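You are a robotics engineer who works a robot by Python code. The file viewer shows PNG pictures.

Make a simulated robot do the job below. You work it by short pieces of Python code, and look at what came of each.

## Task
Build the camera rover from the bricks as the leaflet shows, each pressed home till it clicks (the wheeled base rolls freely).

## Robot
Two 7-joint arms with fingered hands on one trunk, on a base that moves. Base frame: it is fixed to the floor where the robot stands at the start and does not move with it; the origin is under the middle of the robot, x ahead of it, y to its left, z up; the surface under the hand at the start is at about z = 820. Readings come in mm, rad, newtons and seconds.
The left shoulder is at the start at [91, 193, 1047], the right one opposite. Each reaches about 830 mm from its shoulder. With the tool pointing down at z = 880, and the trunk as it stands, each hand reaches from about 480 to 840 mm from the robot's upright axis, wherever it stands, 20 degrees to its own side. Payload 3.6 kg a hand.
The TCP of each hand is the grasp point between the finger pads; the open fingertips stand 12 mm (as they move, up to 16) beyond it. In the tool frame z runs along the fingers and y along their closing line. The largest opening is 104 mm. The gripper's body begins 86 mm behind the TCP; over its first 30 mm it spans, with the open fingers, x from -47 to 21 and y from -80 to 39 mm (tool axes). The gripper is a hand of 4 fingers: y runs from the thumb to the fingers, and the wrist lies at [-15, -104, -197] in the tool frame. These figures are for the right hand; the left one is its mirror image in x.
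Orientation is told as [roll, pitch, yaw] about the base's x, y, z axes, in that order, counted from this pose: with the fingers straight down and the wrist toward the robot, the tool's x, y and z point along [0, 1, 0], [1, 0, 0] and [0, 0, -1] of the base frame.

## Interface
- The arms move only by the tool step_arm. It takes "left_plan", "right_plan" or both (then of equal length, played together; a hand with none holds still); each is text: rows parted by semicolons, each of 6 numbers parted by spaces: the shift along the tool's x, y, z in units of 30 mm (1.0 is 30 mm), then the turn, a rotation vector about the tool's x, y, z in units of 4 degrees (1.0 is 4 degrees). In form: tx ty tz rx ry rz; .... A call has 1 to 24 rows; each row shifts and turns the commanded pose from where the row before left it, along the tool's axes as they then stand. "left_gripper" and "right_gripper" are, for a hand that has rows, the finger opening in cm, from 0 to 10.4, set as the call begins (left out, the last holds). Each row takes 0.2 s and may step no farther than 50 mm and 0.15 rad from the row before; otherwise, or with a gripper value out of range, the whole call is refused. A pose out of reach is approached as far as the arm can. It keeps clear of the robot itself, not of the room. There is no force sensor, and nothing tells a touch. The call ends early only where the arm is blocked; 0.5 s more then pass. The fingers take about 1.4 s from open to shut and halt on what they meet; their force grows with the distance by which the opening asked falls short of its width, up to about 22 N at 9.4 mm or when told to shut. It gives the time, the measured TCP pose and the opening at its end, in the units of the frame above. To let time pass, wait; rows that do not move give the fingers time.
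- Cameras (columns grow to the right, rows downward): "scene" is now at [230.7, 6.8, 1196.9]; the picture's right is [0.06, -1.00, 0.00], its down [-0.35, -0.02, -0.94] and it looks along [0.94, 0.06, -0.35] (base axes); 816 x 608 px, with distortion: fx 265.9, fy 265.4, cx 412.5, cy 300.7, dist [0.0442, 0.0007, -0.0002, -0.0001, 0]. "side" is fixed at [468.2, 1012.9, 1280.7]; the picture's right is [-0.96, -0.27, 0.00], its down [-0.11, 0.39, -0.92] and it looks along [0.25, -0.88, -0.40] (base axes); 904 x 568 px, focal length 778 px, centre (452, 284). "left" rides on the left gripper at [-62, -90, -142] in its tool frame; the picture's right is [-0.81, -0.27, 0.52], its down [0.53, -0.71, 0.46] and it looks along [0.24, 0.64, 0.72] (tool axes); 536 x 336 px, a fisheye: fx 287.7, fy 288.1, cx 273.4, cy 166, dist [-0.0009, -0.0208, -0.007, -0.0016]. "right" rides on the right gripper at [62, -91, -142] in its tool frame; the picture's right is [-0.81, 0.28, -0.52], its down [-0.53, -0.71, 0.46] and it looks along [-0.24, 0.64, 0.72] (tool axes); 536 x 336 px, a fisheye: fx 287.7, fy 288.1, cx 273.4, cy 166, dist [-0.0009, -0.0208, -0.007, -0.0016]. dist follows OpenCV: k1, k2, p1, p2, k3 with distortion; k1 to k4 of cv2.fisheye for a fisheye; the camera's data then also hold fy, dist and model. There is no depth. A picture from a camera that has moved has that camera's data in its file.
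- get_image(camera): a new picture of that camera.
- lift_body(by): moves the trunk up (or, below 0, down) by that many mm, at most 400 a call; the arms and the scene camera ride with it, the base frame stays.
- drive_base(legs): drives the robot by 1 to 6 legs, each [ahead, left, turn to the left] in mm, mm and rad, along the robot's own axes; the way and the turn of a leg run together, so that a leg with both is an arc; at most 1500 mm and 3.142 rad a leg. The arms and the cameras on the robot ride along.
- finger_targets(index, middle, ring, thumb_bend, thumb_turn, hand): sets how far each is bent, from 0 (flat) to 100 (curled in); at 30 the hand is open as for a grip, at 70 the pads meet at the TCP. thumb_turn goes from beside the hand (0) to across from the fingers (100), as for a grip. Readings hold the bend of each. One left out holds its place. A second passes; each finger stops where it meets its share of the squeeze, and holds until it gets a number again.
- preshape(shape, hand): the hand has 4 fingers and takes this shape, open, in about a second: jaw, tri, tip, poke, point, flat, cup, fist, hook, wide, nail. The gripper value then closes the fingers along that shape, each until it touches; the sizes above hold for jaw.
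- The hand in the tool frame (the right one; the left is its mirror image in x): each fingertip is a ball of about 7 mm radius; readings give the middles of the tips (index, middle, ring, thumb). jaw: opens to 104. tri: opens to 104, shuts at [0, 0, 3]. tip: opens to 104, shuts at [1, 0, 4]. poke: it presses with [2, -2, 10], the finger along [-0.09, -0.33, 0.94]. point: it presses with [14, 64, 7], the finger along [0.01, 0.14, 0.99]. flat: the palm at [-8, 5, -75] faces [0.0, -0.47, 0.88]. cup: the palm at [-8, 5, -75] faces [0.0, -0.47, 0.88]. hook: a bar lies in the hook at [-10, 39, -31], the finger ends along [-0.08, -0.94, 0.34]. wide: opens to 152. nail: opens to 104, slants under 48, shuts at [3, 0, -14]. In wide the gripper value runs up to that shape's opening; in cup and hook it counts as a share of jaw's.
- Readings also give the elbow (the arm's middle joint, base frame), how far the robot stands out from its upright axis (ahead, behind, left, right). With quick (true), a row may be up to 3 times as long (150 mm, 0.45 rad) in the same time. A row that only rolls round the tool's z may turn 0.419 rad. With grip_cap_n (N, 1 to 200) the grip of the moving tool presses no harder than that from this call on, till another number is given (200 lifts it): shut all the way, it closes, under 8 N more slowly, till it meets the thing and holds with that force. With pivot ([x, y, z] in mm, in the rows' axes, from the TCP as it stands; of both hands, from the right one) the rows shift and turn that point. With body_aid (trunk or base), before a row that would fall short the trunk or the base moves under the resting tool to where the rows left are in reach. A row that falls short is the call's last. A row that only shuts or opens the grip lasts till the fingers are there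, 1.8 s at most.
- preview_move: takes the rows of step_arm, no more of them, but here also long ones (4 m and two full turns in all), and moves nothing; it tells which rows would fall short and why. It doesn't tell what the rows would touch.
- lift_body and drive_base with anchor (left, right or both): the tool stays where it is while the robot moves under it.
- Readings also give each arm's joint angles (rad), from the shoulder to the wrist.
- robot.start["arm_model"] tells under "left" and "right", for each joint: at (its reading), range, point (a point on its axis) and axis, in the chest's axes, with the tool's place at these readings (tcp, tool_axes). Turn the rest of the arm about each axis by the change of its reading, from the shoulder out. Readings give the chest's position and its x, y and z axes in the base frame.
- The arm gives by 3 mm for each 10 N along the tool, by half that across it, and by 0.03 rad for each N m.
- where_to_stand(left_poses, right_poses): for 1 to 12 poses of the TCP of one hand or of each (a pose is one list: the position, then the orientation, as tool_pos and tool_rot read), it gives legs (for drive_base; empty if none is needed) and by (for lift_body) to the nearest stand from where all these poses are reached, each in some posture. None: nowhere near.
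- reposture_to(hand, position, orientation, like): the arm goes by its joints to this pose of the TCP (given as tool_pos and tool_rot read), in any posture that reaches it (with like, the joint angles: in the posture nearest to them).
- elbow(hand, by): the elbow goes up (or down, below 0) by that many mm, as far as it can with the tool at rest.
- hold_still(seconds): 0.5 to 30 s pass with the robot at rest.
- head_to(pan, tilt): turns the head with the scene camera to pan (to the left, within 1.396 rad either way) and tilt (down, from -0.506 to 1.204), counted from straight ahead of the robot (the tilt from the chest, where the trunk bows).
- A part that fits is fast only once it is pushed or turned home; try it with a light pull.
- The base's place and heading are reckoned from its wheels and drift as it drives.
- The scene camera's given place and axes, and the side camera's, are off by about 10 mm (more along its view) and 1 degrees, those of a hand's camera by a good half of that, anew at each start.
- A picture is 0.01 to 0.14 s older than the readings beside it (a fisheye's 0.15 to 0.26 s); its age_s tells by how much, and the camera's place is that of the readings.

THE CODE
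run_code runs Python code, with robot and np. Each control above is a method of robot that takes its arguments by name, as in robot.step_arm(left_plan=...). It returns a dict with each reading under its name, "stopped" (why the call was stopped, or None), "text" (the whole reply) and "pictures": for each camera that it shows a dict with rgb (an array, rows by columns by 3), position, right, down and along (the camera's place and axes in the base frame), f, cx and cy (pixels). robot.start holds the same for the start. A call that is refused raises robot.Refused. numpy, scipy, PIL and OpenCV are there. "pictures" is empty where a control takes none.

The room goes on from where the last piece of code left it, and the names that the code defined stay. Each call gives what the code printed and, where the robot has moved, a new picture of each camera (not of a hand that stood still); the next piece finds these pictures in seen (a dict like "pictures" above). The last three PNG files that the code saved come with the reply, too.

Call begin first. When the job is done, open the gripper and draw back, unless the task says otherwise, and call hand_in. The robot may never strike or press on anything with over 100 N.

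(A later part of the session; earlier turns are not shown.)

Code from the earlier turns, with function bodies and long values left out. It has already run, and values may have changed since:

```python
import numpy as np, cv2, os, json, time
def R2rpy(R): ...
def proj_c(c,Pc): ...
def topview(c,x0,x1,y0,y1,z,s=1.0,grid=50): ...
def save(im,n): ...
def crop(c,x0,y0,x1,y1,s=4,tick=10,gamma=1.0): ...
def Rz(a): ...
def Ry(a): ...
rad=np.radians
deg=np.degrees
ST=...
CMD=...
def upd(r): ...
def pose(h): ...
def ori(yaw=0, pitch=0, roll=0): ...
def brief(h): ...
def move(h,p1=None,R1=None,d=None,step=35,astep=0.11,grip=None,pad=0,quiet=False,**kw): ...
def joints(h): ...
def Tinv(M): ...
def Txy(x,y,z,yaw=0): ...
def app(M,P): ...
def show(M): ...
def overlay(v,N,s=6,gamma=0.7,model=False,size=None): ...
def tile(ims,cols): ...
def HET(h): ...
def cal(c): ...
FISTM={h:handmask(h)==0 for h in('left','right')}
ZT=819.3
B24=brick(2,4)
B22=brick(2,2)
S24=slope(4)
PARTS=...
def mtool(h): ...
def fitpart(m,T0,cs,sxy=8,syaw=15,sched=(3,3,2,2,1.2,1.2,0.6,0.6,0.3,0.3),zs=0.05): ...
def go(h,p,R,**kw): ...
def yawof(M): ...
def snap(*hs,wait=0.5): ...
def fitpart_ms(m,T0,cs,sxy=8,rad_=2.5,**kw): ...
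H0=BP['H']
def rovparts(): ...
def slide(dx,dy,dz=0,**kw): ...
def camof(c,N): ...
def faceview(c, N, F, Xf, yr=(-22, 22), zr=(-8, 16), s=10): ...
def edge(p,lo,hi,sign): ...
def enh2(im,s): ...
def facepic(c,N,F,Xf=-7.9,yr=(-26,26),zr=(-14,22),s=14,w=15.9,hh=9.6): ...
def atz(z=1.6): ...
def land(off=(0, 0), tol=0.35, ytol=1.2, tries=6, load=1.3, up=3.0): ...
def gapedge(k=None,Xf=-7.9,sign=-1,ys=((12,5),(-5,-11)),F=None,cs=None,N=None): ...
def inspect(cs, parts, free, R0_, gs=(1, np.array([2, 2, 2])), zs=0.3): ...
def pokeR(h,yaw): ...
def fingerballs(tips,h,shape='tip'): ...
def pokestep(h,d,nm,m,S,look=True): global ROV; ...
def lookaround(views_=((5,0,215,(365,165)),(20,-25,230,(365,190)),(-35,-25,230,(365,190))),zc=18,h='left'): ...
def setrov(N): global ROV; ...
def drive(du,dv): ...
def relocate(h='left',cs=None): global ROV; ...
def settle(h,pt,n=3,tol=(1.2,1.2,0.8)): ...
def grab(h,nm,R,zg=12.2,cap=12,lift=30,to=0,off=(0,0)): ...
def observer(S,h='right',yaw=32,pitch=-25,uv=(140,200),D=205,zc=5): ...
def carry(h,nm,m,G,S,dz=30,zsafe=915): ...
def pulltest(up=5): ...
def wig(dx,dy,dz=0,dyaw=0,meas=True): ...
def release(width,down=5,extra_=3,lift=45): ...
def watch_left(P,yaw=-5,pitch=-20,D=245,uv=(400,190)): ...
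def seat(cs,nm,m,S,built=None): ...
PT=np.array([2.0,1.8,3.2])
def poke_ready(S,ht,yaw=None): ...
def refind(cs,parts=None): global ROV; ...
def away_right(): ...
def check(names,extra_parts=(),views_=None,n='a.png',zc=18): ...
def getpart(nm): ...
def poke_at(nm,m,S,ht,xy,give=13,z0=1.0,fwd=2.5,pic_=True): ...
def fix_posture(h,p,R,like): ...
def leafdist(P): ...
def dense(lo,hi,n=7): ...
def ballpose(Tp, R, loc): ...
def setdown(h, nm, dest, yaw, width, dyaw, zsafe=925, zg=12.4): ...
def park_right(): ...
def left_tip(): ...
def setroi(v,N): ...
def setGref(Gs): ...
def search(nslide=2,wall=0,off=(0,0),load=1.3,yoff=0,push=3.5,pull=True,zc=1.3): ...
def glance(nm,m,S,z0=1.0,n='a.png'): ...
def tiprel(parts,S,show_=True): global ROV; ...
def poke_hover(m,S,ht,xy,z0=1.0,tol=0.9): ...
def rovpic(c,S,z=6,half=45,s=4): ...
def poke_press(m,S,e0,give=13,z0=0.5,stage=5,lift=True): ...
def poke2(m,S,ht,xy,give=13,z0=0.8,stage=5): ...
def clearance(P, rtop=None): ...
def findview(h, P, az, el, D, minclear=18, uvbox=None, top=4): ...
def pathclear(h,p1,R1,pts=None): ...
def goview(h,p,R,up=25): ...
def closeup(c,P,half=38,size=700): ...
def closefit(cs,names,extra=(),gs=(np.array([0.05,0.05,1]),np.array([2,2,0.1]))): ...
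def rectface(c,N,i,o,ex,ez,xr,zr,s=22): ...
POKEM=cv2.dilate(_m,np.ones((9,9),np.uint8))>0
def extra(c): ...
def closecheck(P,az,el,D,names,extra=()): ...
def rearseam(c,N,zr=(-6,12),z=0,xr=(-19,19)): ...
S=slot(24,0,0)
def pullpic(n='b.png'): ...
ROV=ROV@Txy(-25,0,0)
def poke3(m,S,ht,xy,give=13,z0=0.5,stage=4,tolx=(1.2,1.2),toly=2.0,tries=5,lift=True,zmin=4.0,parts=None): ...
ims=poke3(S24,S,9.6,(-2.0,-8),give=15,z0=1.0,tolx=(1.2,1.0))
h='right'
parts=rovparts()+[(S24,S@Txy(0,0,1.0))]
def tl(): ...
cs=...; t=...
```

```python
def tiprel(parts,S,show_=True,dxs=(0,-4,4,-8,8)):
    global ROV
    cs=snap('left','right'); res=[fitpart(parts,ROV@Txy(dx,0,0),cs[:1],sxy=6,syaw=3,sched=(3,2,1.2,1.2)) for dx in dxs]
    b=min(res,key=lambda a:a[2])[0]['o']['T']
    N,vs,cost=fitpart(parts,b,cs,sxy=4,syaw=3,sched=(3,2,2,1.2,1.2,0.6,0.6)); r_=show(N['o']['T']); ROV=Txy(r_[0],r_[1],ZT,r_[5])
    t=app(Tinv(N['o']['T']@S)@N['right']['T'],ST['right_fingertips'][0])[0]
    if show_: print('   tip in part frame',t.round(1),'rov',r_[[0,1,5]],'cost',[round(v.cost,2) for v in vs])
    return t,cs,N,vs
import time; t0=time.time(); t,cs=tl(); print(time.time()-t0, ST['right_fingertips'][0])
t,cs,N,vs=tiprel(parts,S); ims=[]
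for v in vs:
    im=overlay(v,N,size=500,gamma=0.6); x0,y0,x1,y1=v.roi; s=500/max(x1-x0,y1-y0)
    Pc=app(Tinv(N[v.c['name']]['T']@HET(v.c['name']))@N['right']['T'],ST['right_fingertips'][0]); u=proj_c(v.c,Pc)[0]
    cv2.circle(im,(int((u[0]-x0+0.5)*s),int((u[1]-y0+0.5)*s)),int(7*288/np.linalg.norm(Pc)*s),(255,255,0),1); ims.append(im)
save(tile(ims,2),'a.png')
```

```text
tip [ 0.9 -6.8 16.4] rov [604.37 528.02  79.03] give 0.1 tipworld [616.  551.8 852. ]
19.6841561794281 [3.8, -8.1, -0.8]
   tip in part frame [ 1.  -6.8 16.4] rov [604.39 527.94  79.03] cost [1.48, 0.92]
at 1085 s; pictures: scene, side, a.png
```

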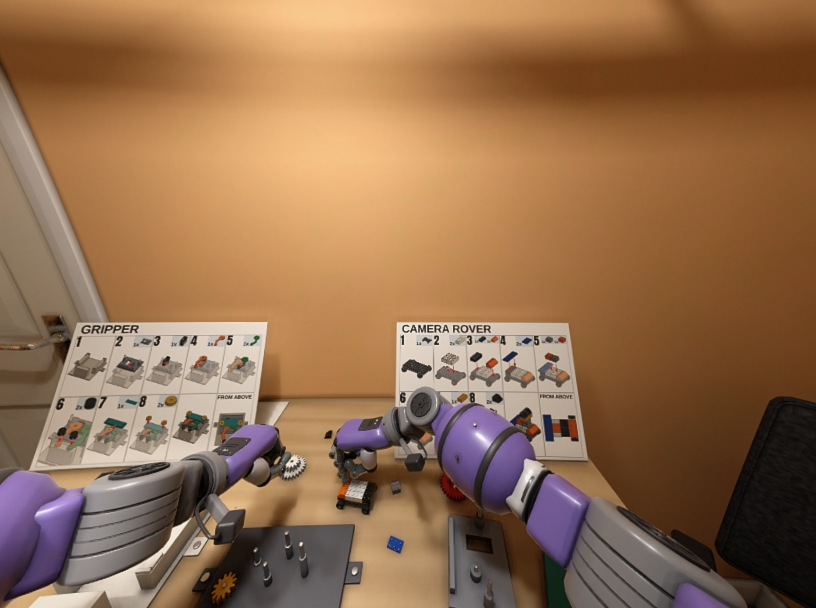

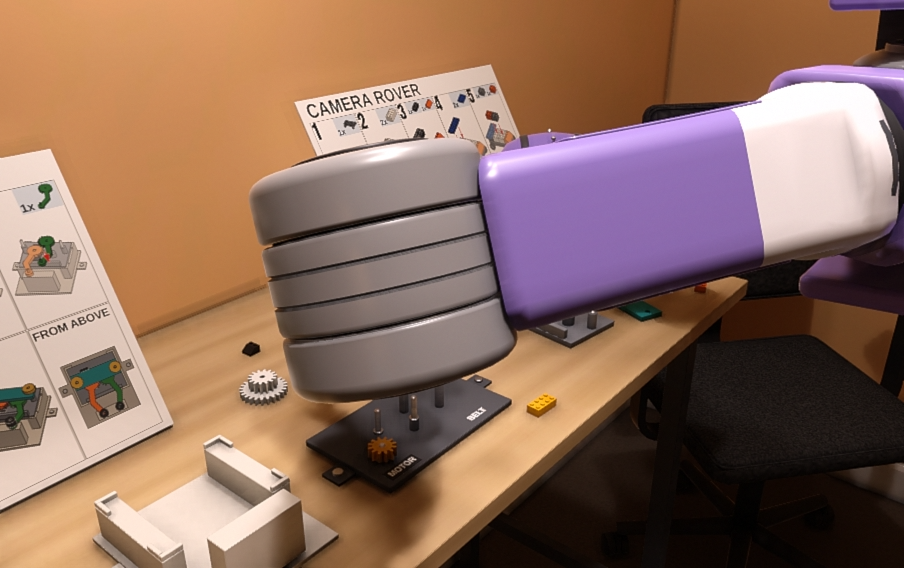

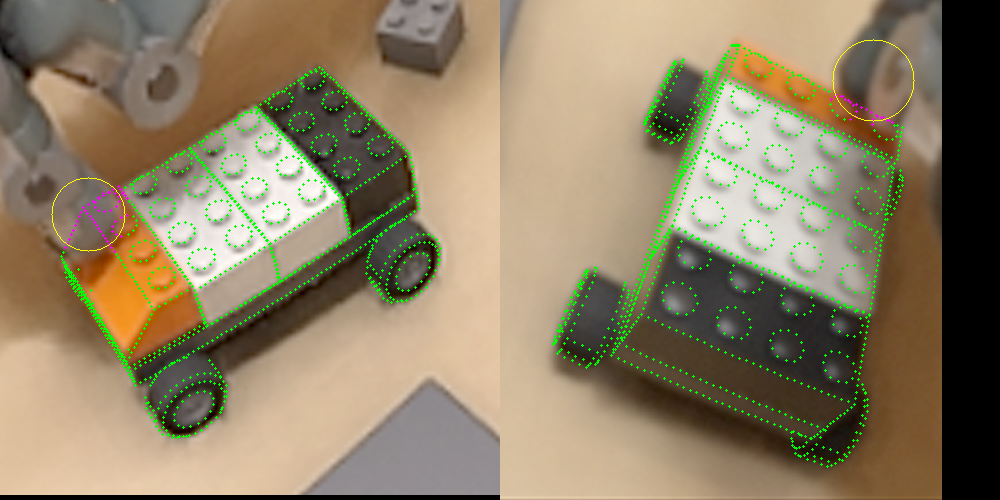

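```python
TIPW={'last':None}
def tiprel(parts,S,show_=True,dxs=None):
    global ROV
    cs=snap('left','right'); tw=app(mtool('right'),ST['right_fingertips'][0])[0]
    if dxs is None:
        dxs=[0]
        if TIPW['last'] is not None:
            dx=float((tw-TIPW['last'])@ROV[:3,0])
            if 1.5<abs(dx)<25: dxs+=[dx,1.3*dx] if abs(dx)>5 else [dx]
    TIPW['last']=tw; b=ROV
    if len(dxs)>1: b=min([fitpart(parts,ROV@Txy(dx,0,0),cs[:1],sxy=6,syaw=3,sched=(3,2,1.2,1.2)) for dx in dxs],key=lambda a:a[2])[0]['o']['T']
    N,vs,cost=fitpart(parts,b,cs,sxy=4,syaw=3,sched=(3,2,2,1.2,1.2,0.6)); r_=show(N['o']['T']); ROV=Txy(r_[0],r_[1],ZT,r_[5])
    t=app(Tinv(N['o']['T']@S)@N['right']['T'],ST['right_fingertips'][0])[0]
    if show_: print('   tip in part frame',t.round(1),'rov',r_[[0,1,5]],'cost',[round(v.cost,2) for v in vs])
    return t,cs,N,vs
def pokeR2(yaw,lean=6): return Rz(rad(yaw))@Ry(rad(-lean))@Rz(rad(-yaw))@pokeR('right',yaw)
move(h,d=[0,0,12],step=3,quiet=True); t,cs,N,vs=tiprel(parts,S,dxs=(0,4,8,12,-4)); print(ST['right_fingertips'][0])
Rp=pokeR2(yawof(ROV),6); print(deg(R2rpy(Rp)).round(1), (Rp@[-0.09,-0.33,0.94]).round(2))
tw=app(ROV@S,[-2.5,-8,25])[0]; go(h,tw-Rp@PT,Rp,step=8); t,cs=tl()
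move(h,d=(ROV@S)[:3,:3]@(np.array([-2.5,-8,21])-t),quiet=True); t,cs=tl()
for k in range(3):
    move(h,d=[0,0,-2],step=1,quiet=True); t,cs=tl(); print(ST['right_fingertips'][0])
save(tile([rovpic(c,S) for c in cs],2),'a.png')
```

```text
tip in part frame [ 8.4 -8.4 27.8] rov [603.84 527.67  79.08] cost [1.31, 0.87]
[1.7, -1.3, 2.6]
[  5.6 -25.3  78.1] [ 0.02  0.1  -0.99]
right [614.7 547.1 861.9] [  5.5 -25.6  78.3] err [-2.7  3.1 -0.7] [ 0.33 -0.14  0.12] open 0.0 stop None t 1087.9
  tip [-3.6 -5.7 24.6] rov [603.52 527.78  79.17] give -0.7 tipworld [612.8 547.6 859.2]
  tip [-2.5 -8.3 20.9] rov [604.51 527.31  79.11] give 0.4 tipworld [616.6 547.  856.7]
  tip [-2.5 -8.5 18.3] rov [604.16 527.43  79.08] give -0.5 tipworld [616.  547.4 853.8]
[1.7, -1.3, 2.6]
  tip [ 0.3 -8.3 17.8] rov [604.51 529.36  79.13] give -1.0 tipworld [616.6 552.4 852.6]
[2.3, 2.3, 2.9]
  tip [-0.4 -8.1 16.6] rov [603.98 528.9   79.15] give 1.2 tipworld [615.6 551.7 852.3]
[2.4, 1.0, 2.8]
at 1095 s; pictures: scene, right, side, a.png
```

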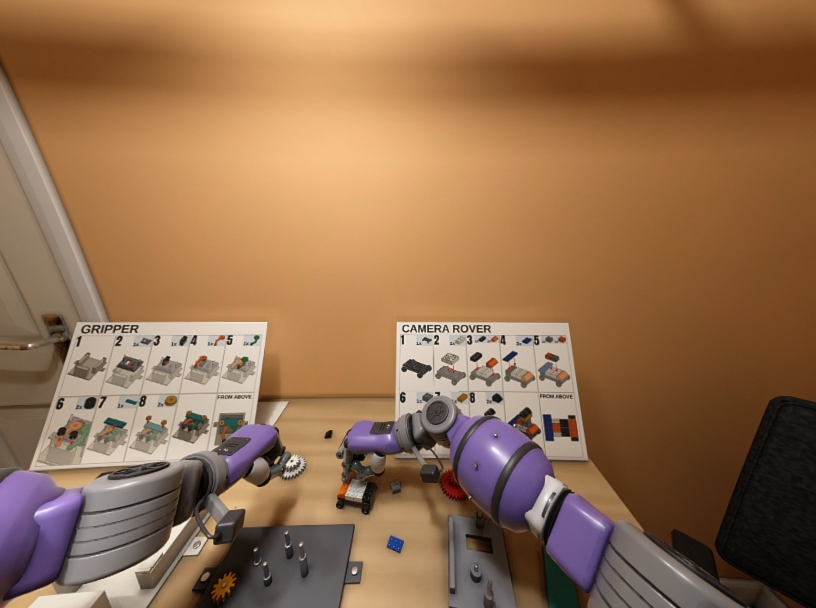

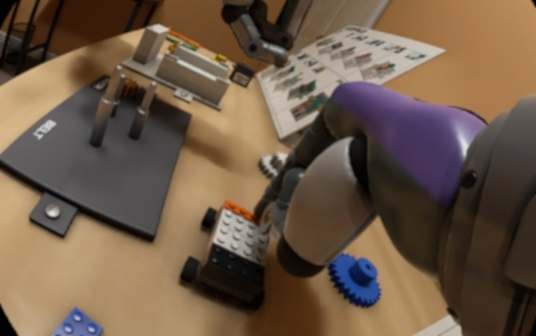

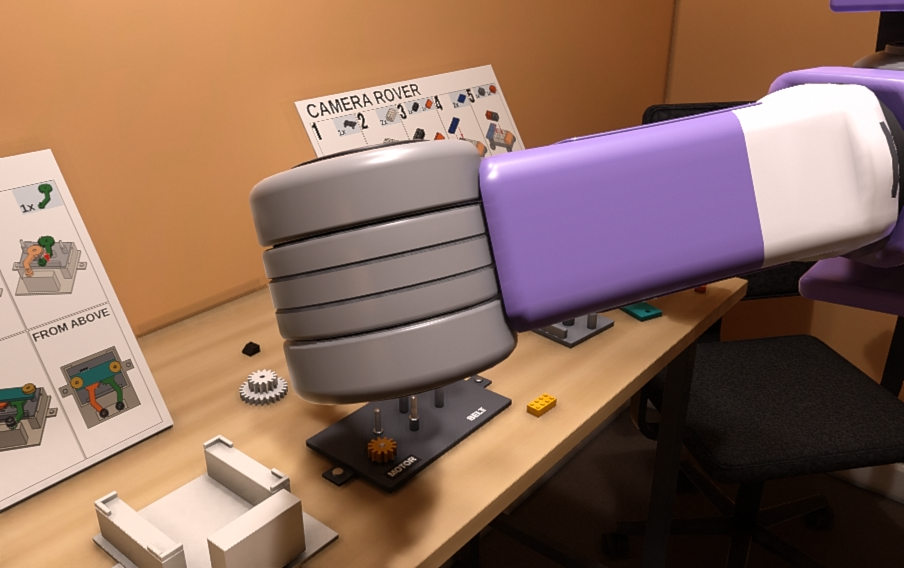

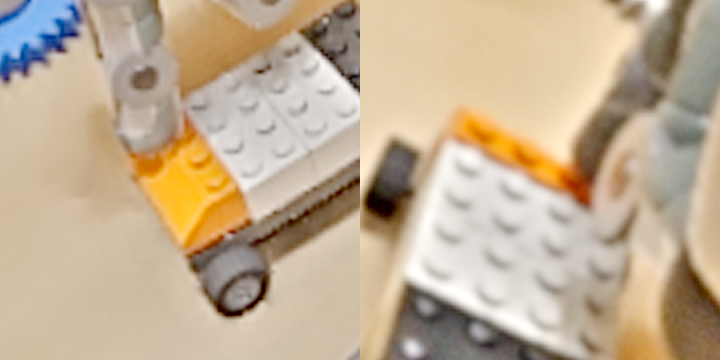

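```python
def ramp(parts,S,e0,give=15,stage=3,xmax=99,xmin=-99,zlow=0,lift=True):
    h='right'
    for k in range(9):
        cur=(pose(h)[0]-CMD[h][0])[2]-e0
        if cur>give-1: break
        move(h,d=[0,0,-min(give-cur,stage)],step=1.5,quiet=True); t,cs,N,vs=tiprel(parts,S,False); cur=(pose(h)[0]-CMD[h][0])[2]-e0
        print('   ~%d N tip'%(cur/0.3),t.round(1),'rov',show(ROV)[[0,1,5]],'cost',round(vs[0].cost,2),ST['right_fingertips'][0])
        if t[2]<zlow or not xmin<t[0]<xmax: print('   backing off'); break
    ims=[rovpic(c,S) for c in cs]
    if lift: move(h,d=[0,0,max(cur,0)+1],step=2,quiet=True); move(h,d=[0,0,7],step=5,quiet=True)
    return ims
ims=ramp(parts,S,-0.3,give=15,xmax=2.5,zlow=13.5); save(tile(ims,2),'a.png')
```

```text
~11 N tip [ 0.1 -8.2 15.9] rov [603.93 529.04  79.2 ] cost 1.5 [2.4, 1.0, 2.8]
   ~16 N tip [ 0.4 -8.5 15. ] rov [603.66 528.75  79.1 ] cost 1.52 [2.4, 1.0, 2.8]
   ~-2 N tip [-2.  -4.4  7.6] rov [607.64 530.84  78.64] cost 0.68 [2.4, 1.0, 2.8]
   backing off
at 1100 s; pictures: scene, right, side, a.png
```

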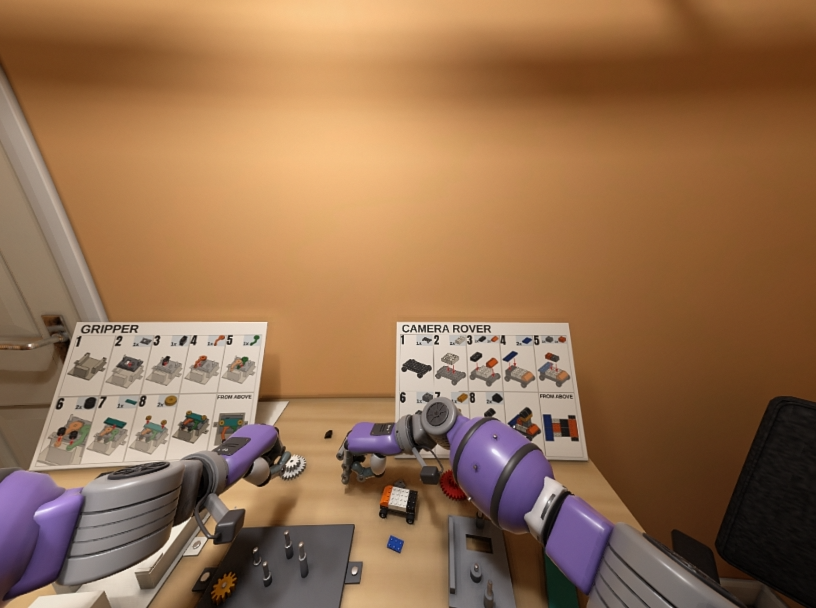

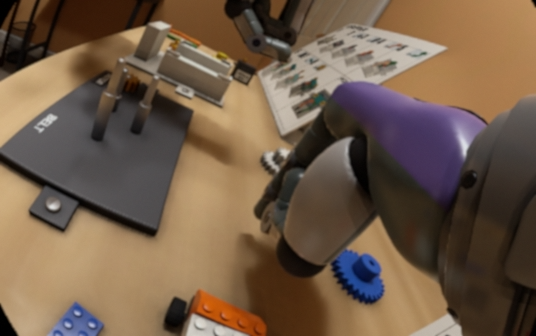

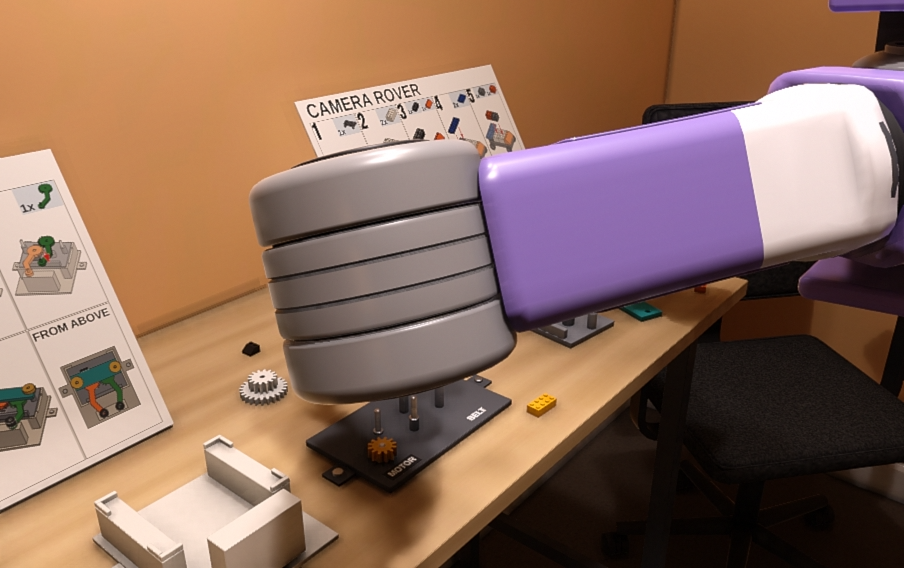

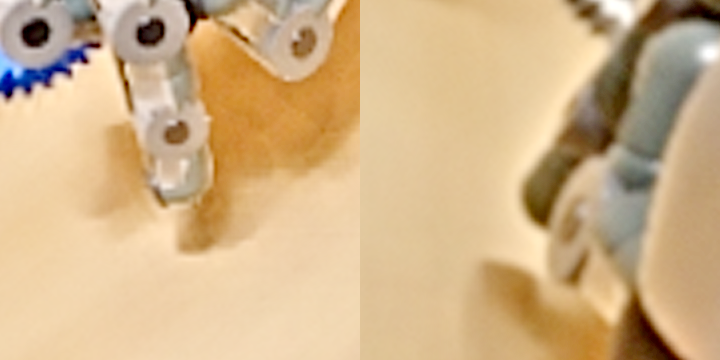

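```python
move('right',d=[0,0,60],step=10,quiet=True); go('right',[560,300,975],ori(55,-20),quiet=True); park_right()
ROV=Txy(590,452,ZT,79)
watch_left(np.array([595,465,ZT+15]))
cs=snap('left'); save(topview(cal(cs[0]),500,700,370,560,ZT+10,4.5,20),'a.png')
res=[]
for dx in(-16,-8,0,8,16):
  for dy in(-5,5):
    res.append(fitpart(parts,ROV@Txy(dx,dy,0),cs,sxy=10,syaw=8,sched=(5,4,3,2,2,1.2,0.6)))
N,vs,cost=min(res,key=lambda a:a[2]); print(show(N['o']['T']),[round(r[2],2) for r in res]); save(overlay(vs[0],N,size=500),'b.png')
```

```text
[590.3  447.24 819.3   -0.    -0.    79.04] [np.float64(1.19), np.float64(1.18), np.float64(1.14), np.float64(1.14), np.float64(1.14), np.float64(1.14), np.float64(1.14), np.float64(1.14), np.float64(1.14), np.float64(1.14)]
at 1107 s; pictures: scene, right, left, side, a.png, b.png
```

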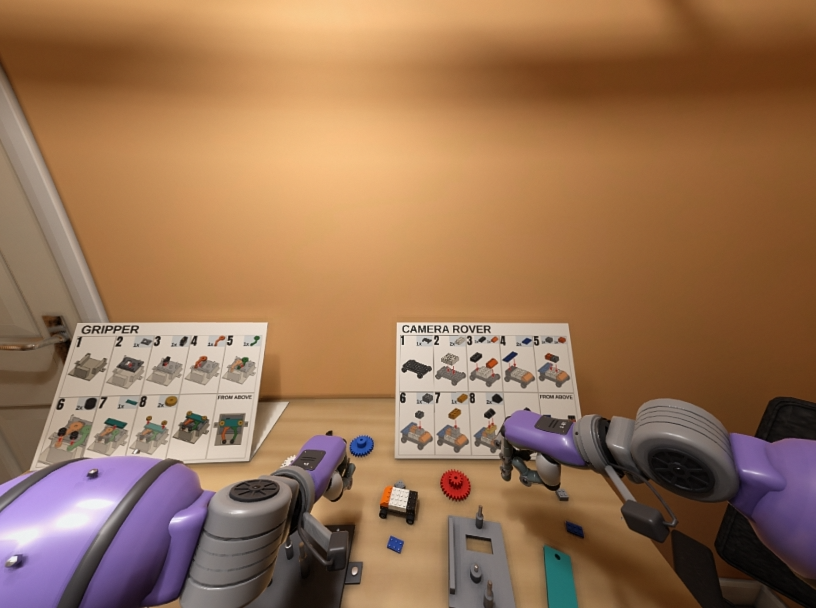

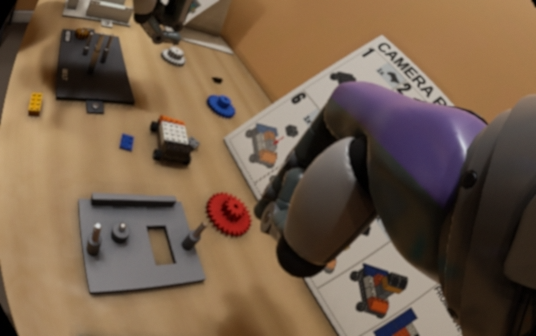

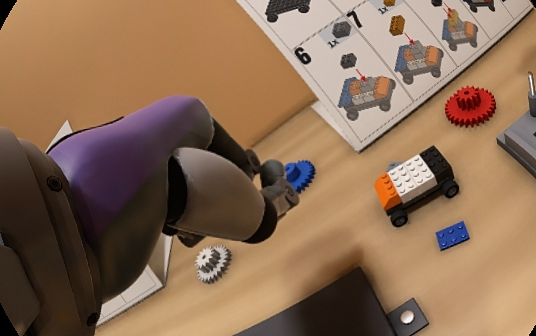

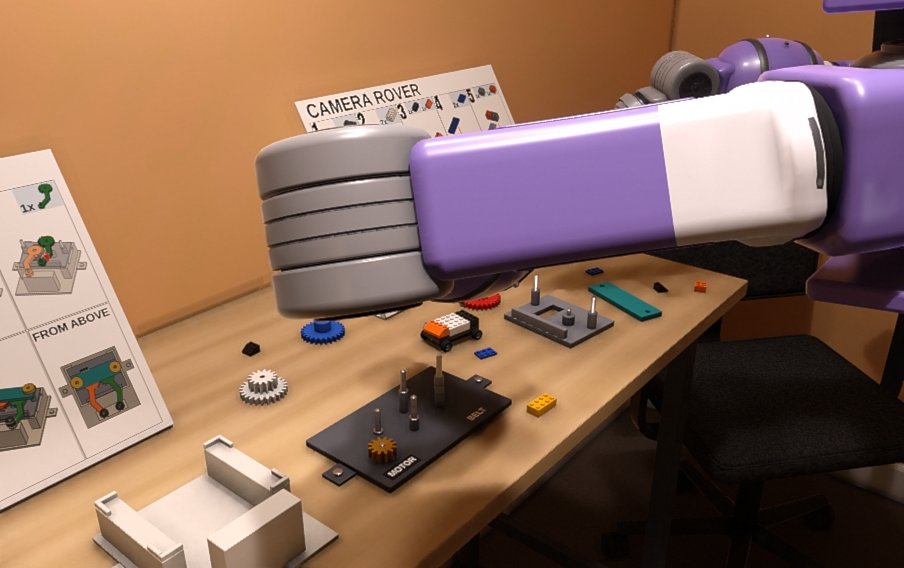

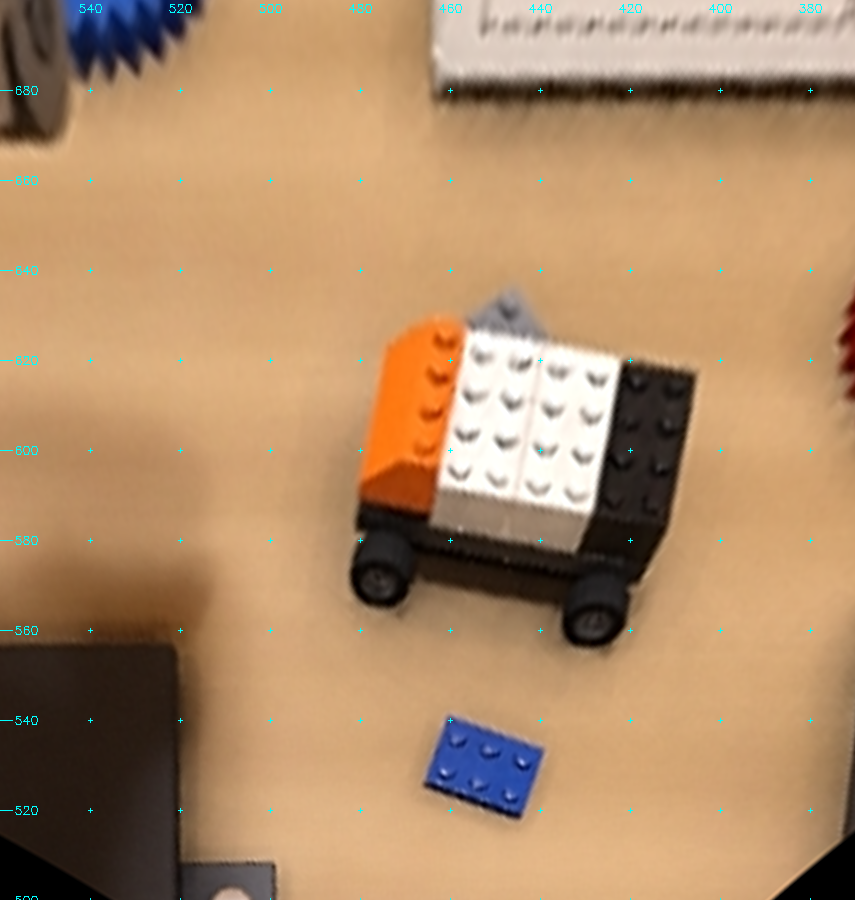

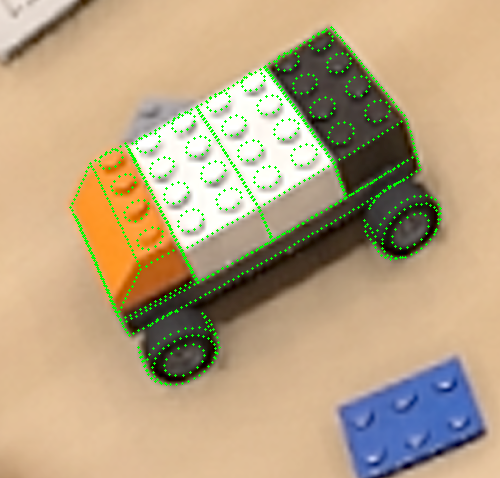

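```python
ROV=Txy(*show(N['o']['T'])[[0,1]],ZT,show(N['o']['T'])[5])
def carry_rover(dest,yaw,parts,X=-4):
    global ROV
    W=ROV@Txy(X,0,H0); R=ori(yawof(W)-90); top=max([L[2,3]+11.3 for _,L in parts])
    left_tip(); go('left',W[:3,3]+[0,0,75],R,grip=45,quiet=True); go('left',W[:3,3]+[0,0,12.4+22],R,step=10,quiet=True)
    cs=snap('left'); N,vs,cost=fitpart(parts,ROV,cs,sxy=3,syaw=2); W=N['o']['T']@Txy(X,0,H0); PARTS['tmp']=(B24,W); print('rover',show(N['o']['T']),round(cost,2))
    ims=grab('left','tmp',R,zg=H0+12.0,cap=12,lift=22); del PARTS['tmp']; assert ST['left_opening']>24
    W2=Txy(dest[0],dest[1],ZT,yaw)@Txy(X,0,H0); z=CMD['left'][0][2]
    go('left',[W2[0,3],W2[1,3],z],ori(yaw-90),step=10,astep=0.05,quiet=True); move('left',d=[0,0,-16],step=5,quiet=True); upd(robot.hold_still(seconds=0.5))
    move('left',d=[0,0,ZT+H0+11.3-pose('left')[0][2]],step=2,quiet=True); upd(robot.hold_still(seconds=0.5)); brief('left')
    move('left',grip=44,pad=3,quiet=True); move('left',d=[0,0,45],step=7,quiet=True); ROV=Txy(dest[0],dest[1],ZT,yaw); return ims
ims=carry_rover((615,560),80,parts); save(tile(ims,3),'b.png')
watch_left(ROV[:3,3]+[0,0,20]); cs=snap('left'); refind(cs,parts)
N,vs,cost=fitpart_ms(B22,Txy(624,448,ZT,-30),cs,rad_=4); print(show(N['o']['T']),cost); save(overlay(vs[0],N,size=300),'a.png')
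```

```text
rover [588.19 448.14 819.3   -0.     0.    79.07] 1.05
at [ 0.2 -1.2  1. ]
left [587.1 444.5 871. ] [  0.3   0.1 -10.9] err [ 0.9 -1.1 -0.4] [0.29 0.   0.07] open 26.4 stop None t 1122.3
[-1.2, 19.0, 4.4] [0.1, -21.8, 2.8]
left [614.8 554.8 846.8] [  0.2   0.1 -10. ] err [ 0.5 -1.2 -0.2] [ 0.24  0.02 -0.03] open 26.0 stop None t 1129.4
rover [614.53 560.    79.73] [1.11, 1.11, 1.12, 1.13, 1.14]
[623.5  448.9  819.3    0.    -0.   -55.18] 0.7451462745666504
at 1138 s; pictures: scene, left, side, b.png, a.png
```

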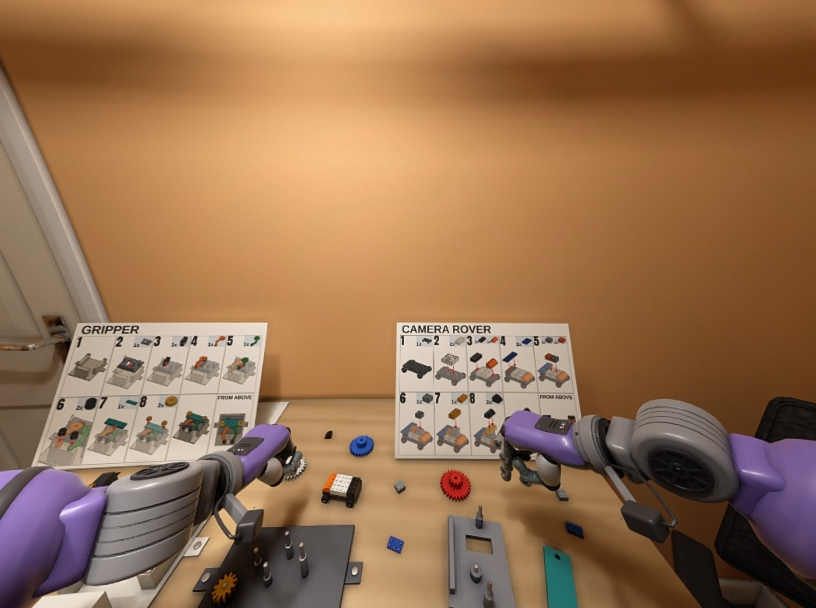

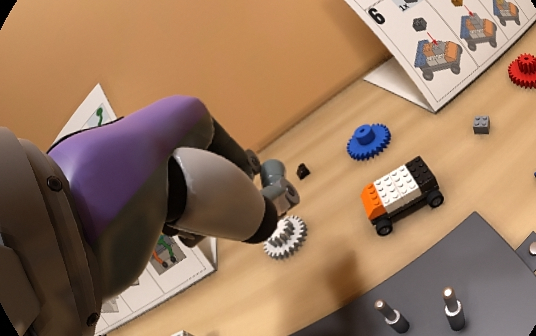

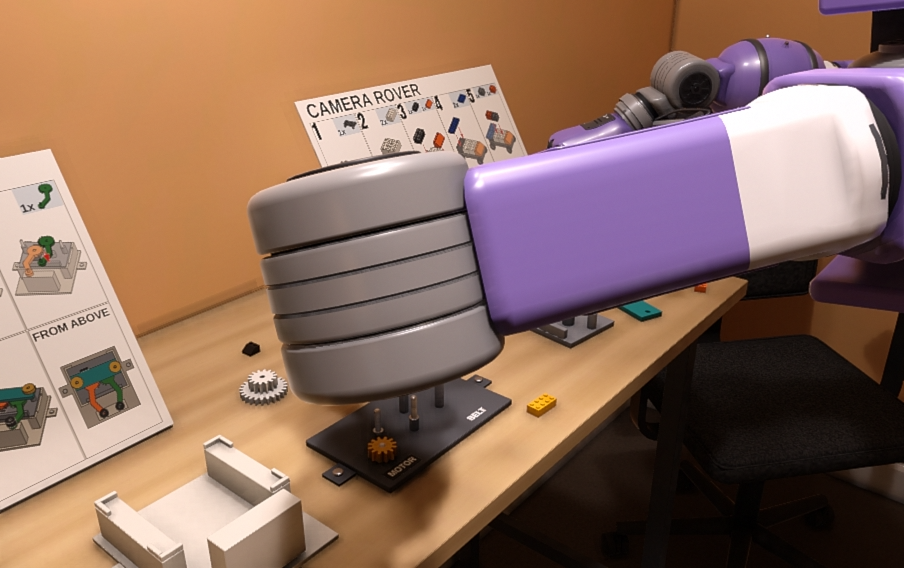

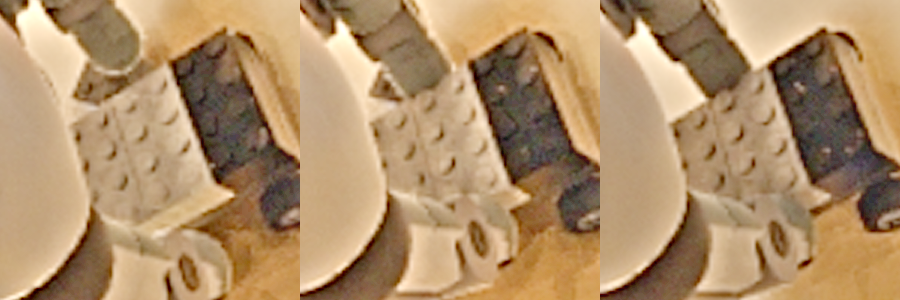

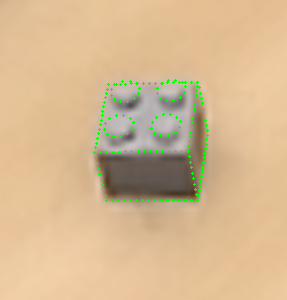

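```python
PARTS['grey1']=(B22,N['o']['T'].copy())
P=app(ROV,[30,5,H0])[0]
for az,el,D in[(-60,40,150),(-70,40,160),(-80,40,170),(-90,40,180),(-60,35,160),(-75,32,180)]:
    r=findview('left',P,az,el,D); print(az,el,D,r[0][2] if r else None)
```

```text
-60 40 150 None
-70 40 160 None
-80 40 170 {'clear': 20, 'ypr': (-70, -40, 4), 'uv': array([466., 234.]), 'mg': np.float64(0.38), 'arm': 37, 'p': array([717., 593., 897.])}
-90 40 180 None
-60 35 160 {'clear': 29, 'ypr': (-70, -22, 46), 'uv': array([466.,  60.]), 'mg': np.float64(1.09), 'arm': 98, 'p': array([726., 655., 911.])}
-75 32 180 None
at 1138 s; pictures: none, as the robot has not moved
```

```python
c,N,vs=closecheck(P,-60,35,160,['oslope'],[('oslope',S24,S)])
def frontseam(c,N):
    im,xs,zs=rectface(c,N,0,[31.9,0,H0],[0,1,0],[0,0,1],(-19,19),(-6,8),s=20)
    im2,xs,zs=rectface(c,N,0,[0,15.9,H0],[-1,0,0],[0,0,1],(-35,3),(-6,12),s=20)
    f=lambda im:(255*np.clip(im/np.percentile(im,97),0,1)**0.6).astype(np.uint8)
    return np.vstack([f(im),f(im2)])
save(tile([frontseam(c,N),closeup(c,app(ROV,[15,0,H0])[0],35,640)],2),'a.png')
```

```text
oslope [ 0.04 -0.06  1.39  4.89 -1.61 -0.08] sd [0.05 0.04 0.05 0.16 0.35 0.09]
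at 1142 s; pictures: scene, left, side, a.png
```

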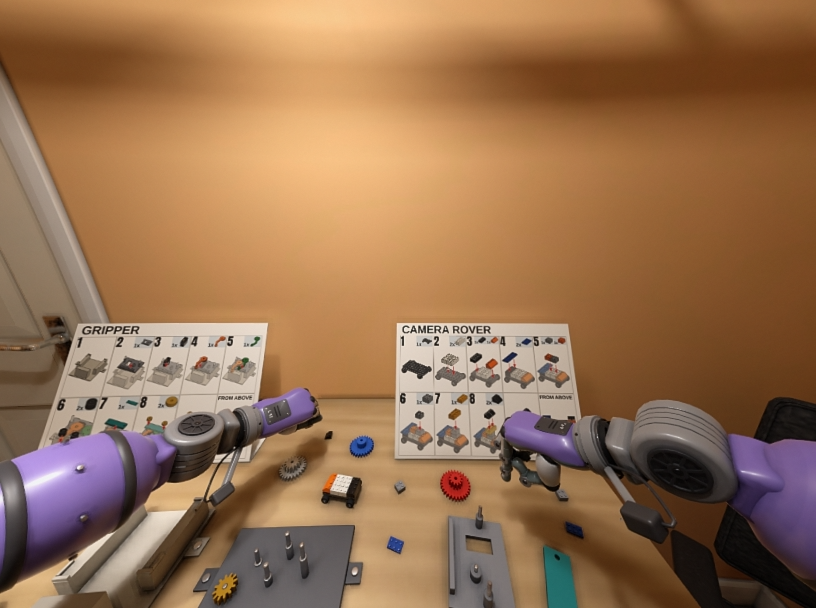

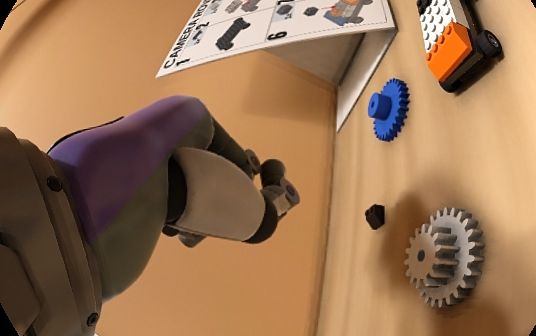

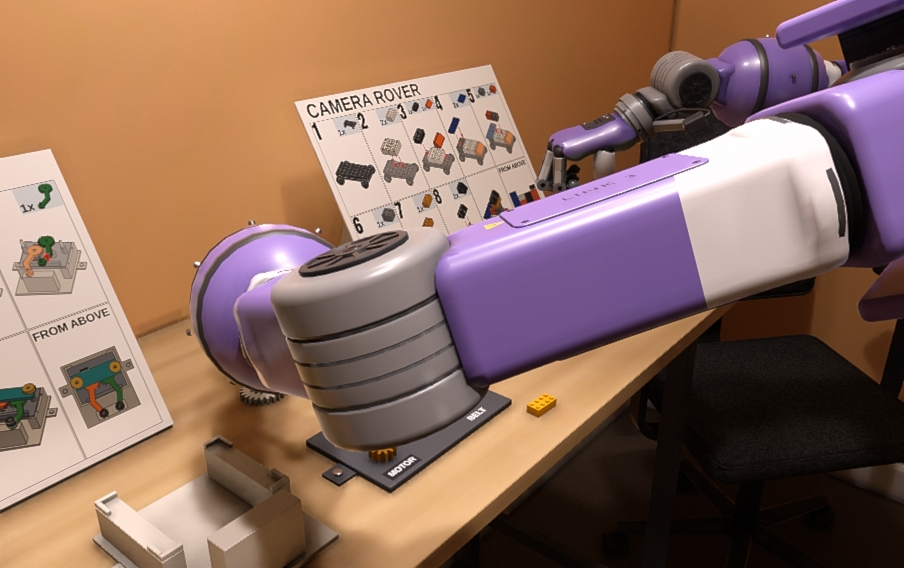

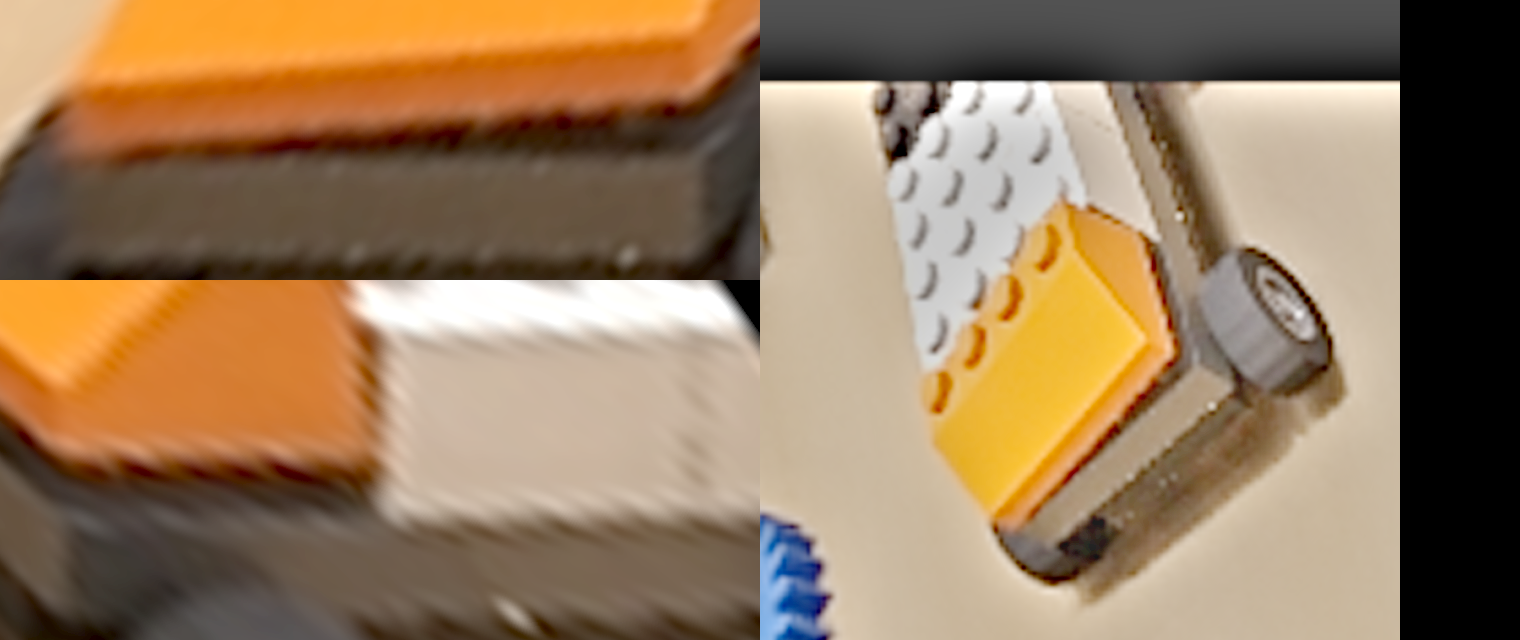

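```python
setrov(N); SL=S@N['oslope']['T']
move('left',d=[0,0,35],quiet=True); go('left',[630,620,950],ori(-15,-15),quiet=True,astep=0.09)
upd(robot.preshape(shape='poke',hand='left')); PTL=np.array(ST['left_fingertips'][0]); print(ST['left_fingertips'])
def pokeRl(yaw,lean=3): return Rz(rad(yaw))@Ry(rad(-lean))@Rz(rad(-yaw))@pokeR('left',yaw)
Rl=pokeRl(yawof(ROV)-90,3); tw=app(ROV@S,[-4,8,32])[0]
go('left',tw+[0,0,25]-Rl@PTL,Rl,quiet=True); go('left',tw-Rl@PTL,Rl,step=8); joints('left')
go('right',[600,400,950],ori(45,-20),quiet=True); observer(S,yaw=40,D=215)
cs=snap('left','right'); save(crop(cs[0],0,0,536,336,2,20,0.7),'a.png')
```

```text
[[-1.7, 4.9, 3.9], [9.3, -2.9, -42.2], [25.1, -7.1, -49.4], [-11.0, 1.0, -39.4]]
left [606.7 582.8 869.1] [ -5.  -22.4  -9.7] err [ 1.1 -1.4 -0.2] [ 0.41 -0.21  0.13] open 0.0 stop None t 1149.2
left [ 1.932  0.965 -1.981  1.997  0.038 -0.763  1.749] elbow [ 301.  863. 1134.]
observer [661. 513. 897.] leaf clear 57 zmin 886
at 1155 s; pictures: scene, right, left, side, a.png
```

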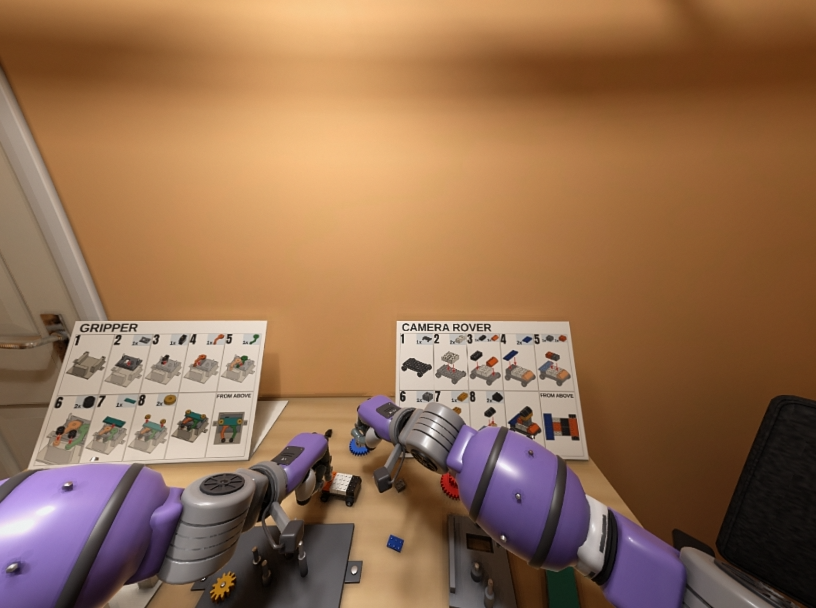

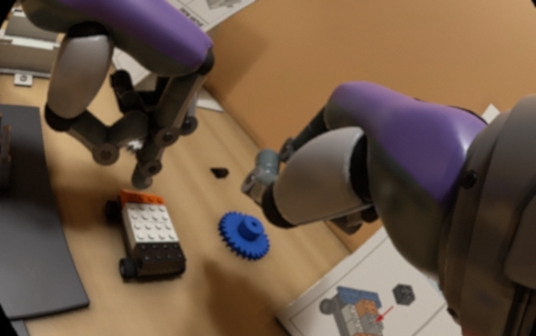

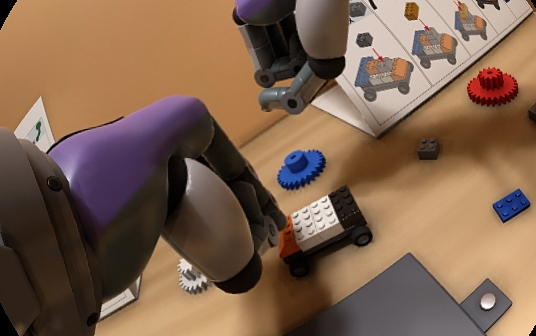

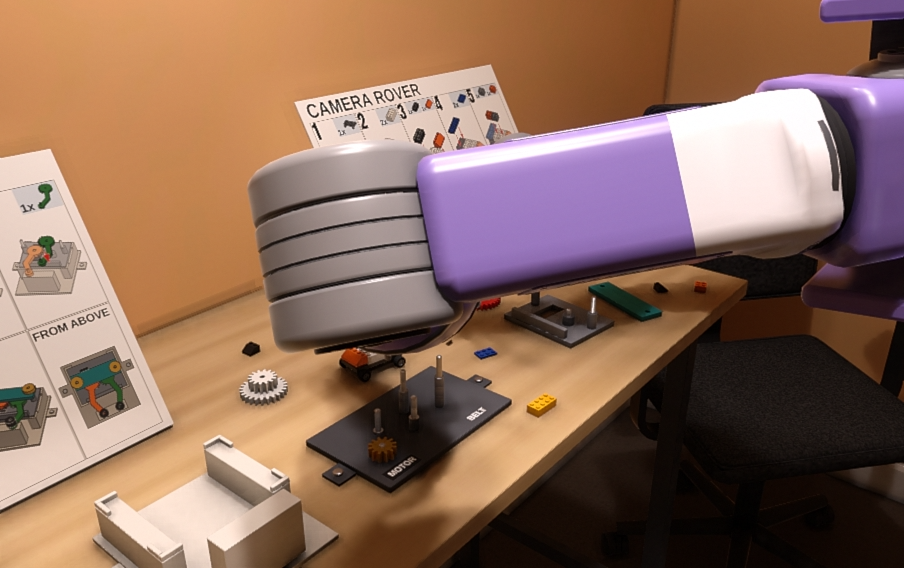

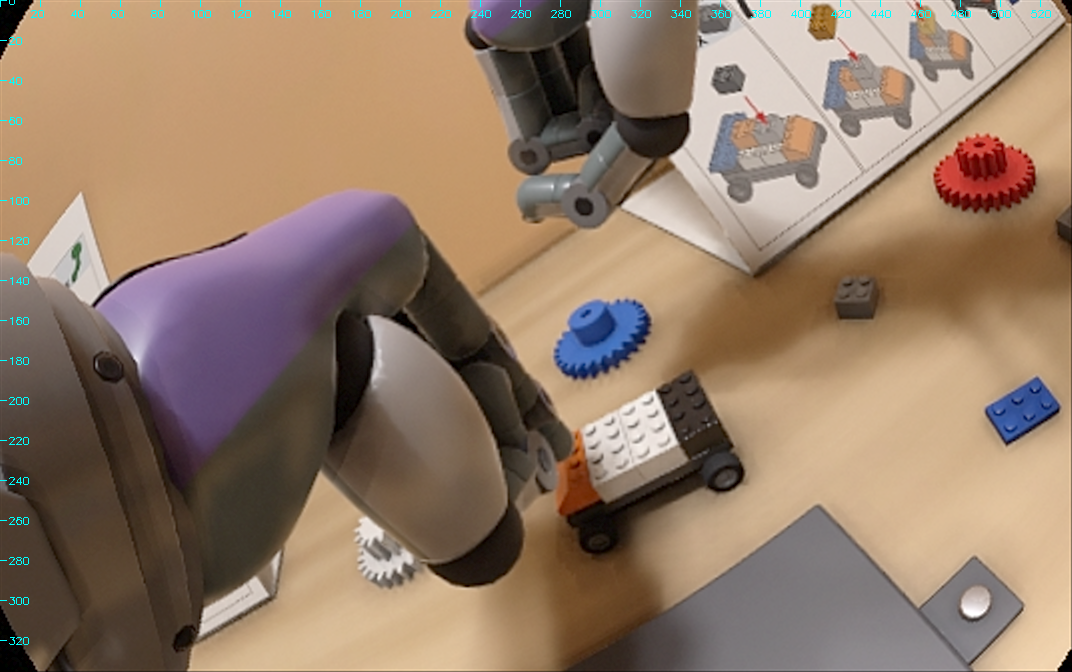

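```python
_m=np.zeros((336,536),np.uint8)
cv2.fillPoly(_m,[np.array([(0,125),(45,150),(120,115),(175,93),(205,100),(215,118),(245,160),(262,180),(288,218),(283,230),(278,244),(262,250),(260,280),(240,293),(215,284),(162,232),(140,290),(100,320),(100,336),(0,336)])],1)
POKEL=cv2.dilate(_m,np.ones((7,7),np.uint8))>0
def extra(c):
    sh=c['shape'][c['name']]
    if sh=='fist': return FISTM[c['name']]
    if sh=='poke': return POKEM if c['name']=='right' else POKEL
    return None
TIPW={}
def tipm(h,parts,S,show_=True,dxs=None):
    global ROV
    cs=snap('left','right'); tw=app(mtool(h),ST[h+'_fingertips'][0])[0]
    if dxs is None:
        dxs=[0]
        if h in TIPW:
            dx=float((tw-TIPW[h])@ROV[:3,0])
            if 2<abs(dx)<25: dxs+=[dx,1.3*dx] if abs(dx)>5 else [dx]
    TIPW[h]=tw; b=ROV
    if len(dxs)>1: b=min([fitpart(parts,ROV@Txy(dx,0,0),cs[:1],sxy=6,syaw=3,sched=(3,2,1.2,1.2)) for dx in dxs],key=lambda a:a[2])[0]['o']['T']
    N,vs,cost=fitpart(parts,b,cs,sxy=4,syaw=3,sched=(3,2,2,1.2,1.2,0.6)); r_=show(N['o']['T']); ROV=Txy(r_[0],r_[1],ZT,r_[5])
    t=app(Tinv(N['o']['T']@S)@N[h]['T'],ST[h+'_fingertips'][0])[0]
    if show_: print('   tip',t.round(1),'rov',r_[[0,1,5]],'give %.1f'%(pose(h)[0]-CMD[h][0])[2],'cost',[round(v.cost,2) for v in vs],ST[h+'_fingertips'][0])
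    return t,cs,N,vs
def land(h,parts,S,xy,zt,tol=(0.8,1.3),box=(1.5,1.5,2.5),tries=3):
    # bring the fingertip down on xy (part frame); zt: height of the ball's middle at first touch
    tg=np.array([xy[0],xy[1],zt+2.8]); t=tipm(h,parts,S,False)[0]
    for k in range(tries):
        for j in range(5):
            d=tg-t
            if abs(d[0])<tol[0] and abs(d[1])<tol[1] and abs(d[2])<1.3: break
            if np.linalg.norm(d[:2])>4 and d[2]<-2: d[2]+=2
            move(h,d=(ROV@S)[:3,:3]@(d*[0.9,0.9,1]),step=8,quiet=True); t=tipm(h,parts,S,False)[0]
        e0=float(np.clip((pose(h)[0]-CMD[h][0])[2],-1.5,1)); t0=t
        move(h,d=[0,0,-(t[2]-zt)-1.5],step=2.5,quiet=True); t,cs,N,vs=tipm(h,parts,S,False); print('  hover',t0.round(1),'touch',t.round(1),'give %.1f'%((pose(h)[0]-CMD[h][0])[2]-e0),ST[h+'_fingertips'][0])
        if -box[0]<t[0]-xy[0]<box[1] and abs(t[1]-xy[1])<box[2]: return e0
        move(h,d=[0,0,5],step=5,quiet=True); t=tipm(h,parts,S,False)[0]
    raise RuntimeError('no good touch')
def ramp(h,parts,S,e0,give=15,stage=3.5,xr=(-99,99),yr=(-99,99),zlow=0,lift=True):
    for k in range(9):
        cur=(pose(h)[0]-CMD[h][0])[2]-e0
        if cur>give-1 and k: break
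        move(h,d=[0,0,-min(max(give-cur,0),stage)],step=1.5,quiet=True); t,cs,N,vs=tipm(h,parts,S,False); cur=(pose(h)[0]-CMD[h][0])[2]-e0
        print('   ~%d N tip'%(cur/0.3),t.round(1),'rov',show(ROV)[[0,1,5]],'cost',round(vs[0].cost,2),ST[h+'_fingertips'][0])
        if t[2]<zlow or not xr[0]<t[0]<xr[1] or not yr[0]<t[1]<yr[1]: print('   backing off'); break
    ims=[rovpic(c,S) for c in cs]
    if lift: move(h,d=[0,0,max(cur,0)+1],step=2,quiet=True); move(h,d=[0,0,6],step=5,quiet=True)
    return ims
parts=rovparts()+[(S24,SL)]
e0=land('left',parts,S,(-4,8),9.6+2+7.5,box=(1.5,1.2,2.5))
parts=rovparts()+[(S24,S@Txy(0,0,0.6))]
ims=ramp('left',parts,S,e0,give=13,xr=(-9,-1.5),zlow=13); save(tile(ims,2),'a.png')
```

```text
hover [-4.5  8.1 22.4] touch [-4.4  7.5 19.9] give 1.3 [-2.0, 0.2, 2.5]
   ~9 N tip [-5.6  5.2 17.7] rov [616.11 560.62  79.78] cost 1.3 [-2.9, 1.1, 3.6]
   ~20 N tip [-5.8  5.5 17.2] rov [616.04 560.52  79.78] cost 1.26 [-2.9, 1.1, 3.6]
   ~31 N tip [-5.1  7.9 17.5] rov [616.4  559.96  79.79] cost 1.28 [-2.7, -1.2, 1.7]
   ~42 N tip [-5.4  5.8 16.7] rov [615.33 561.02  79.7 ] cost 1.26 [-2.1, 1.1, 3.2]
at 1171 s; pictures: scene, left, side, a.png
```

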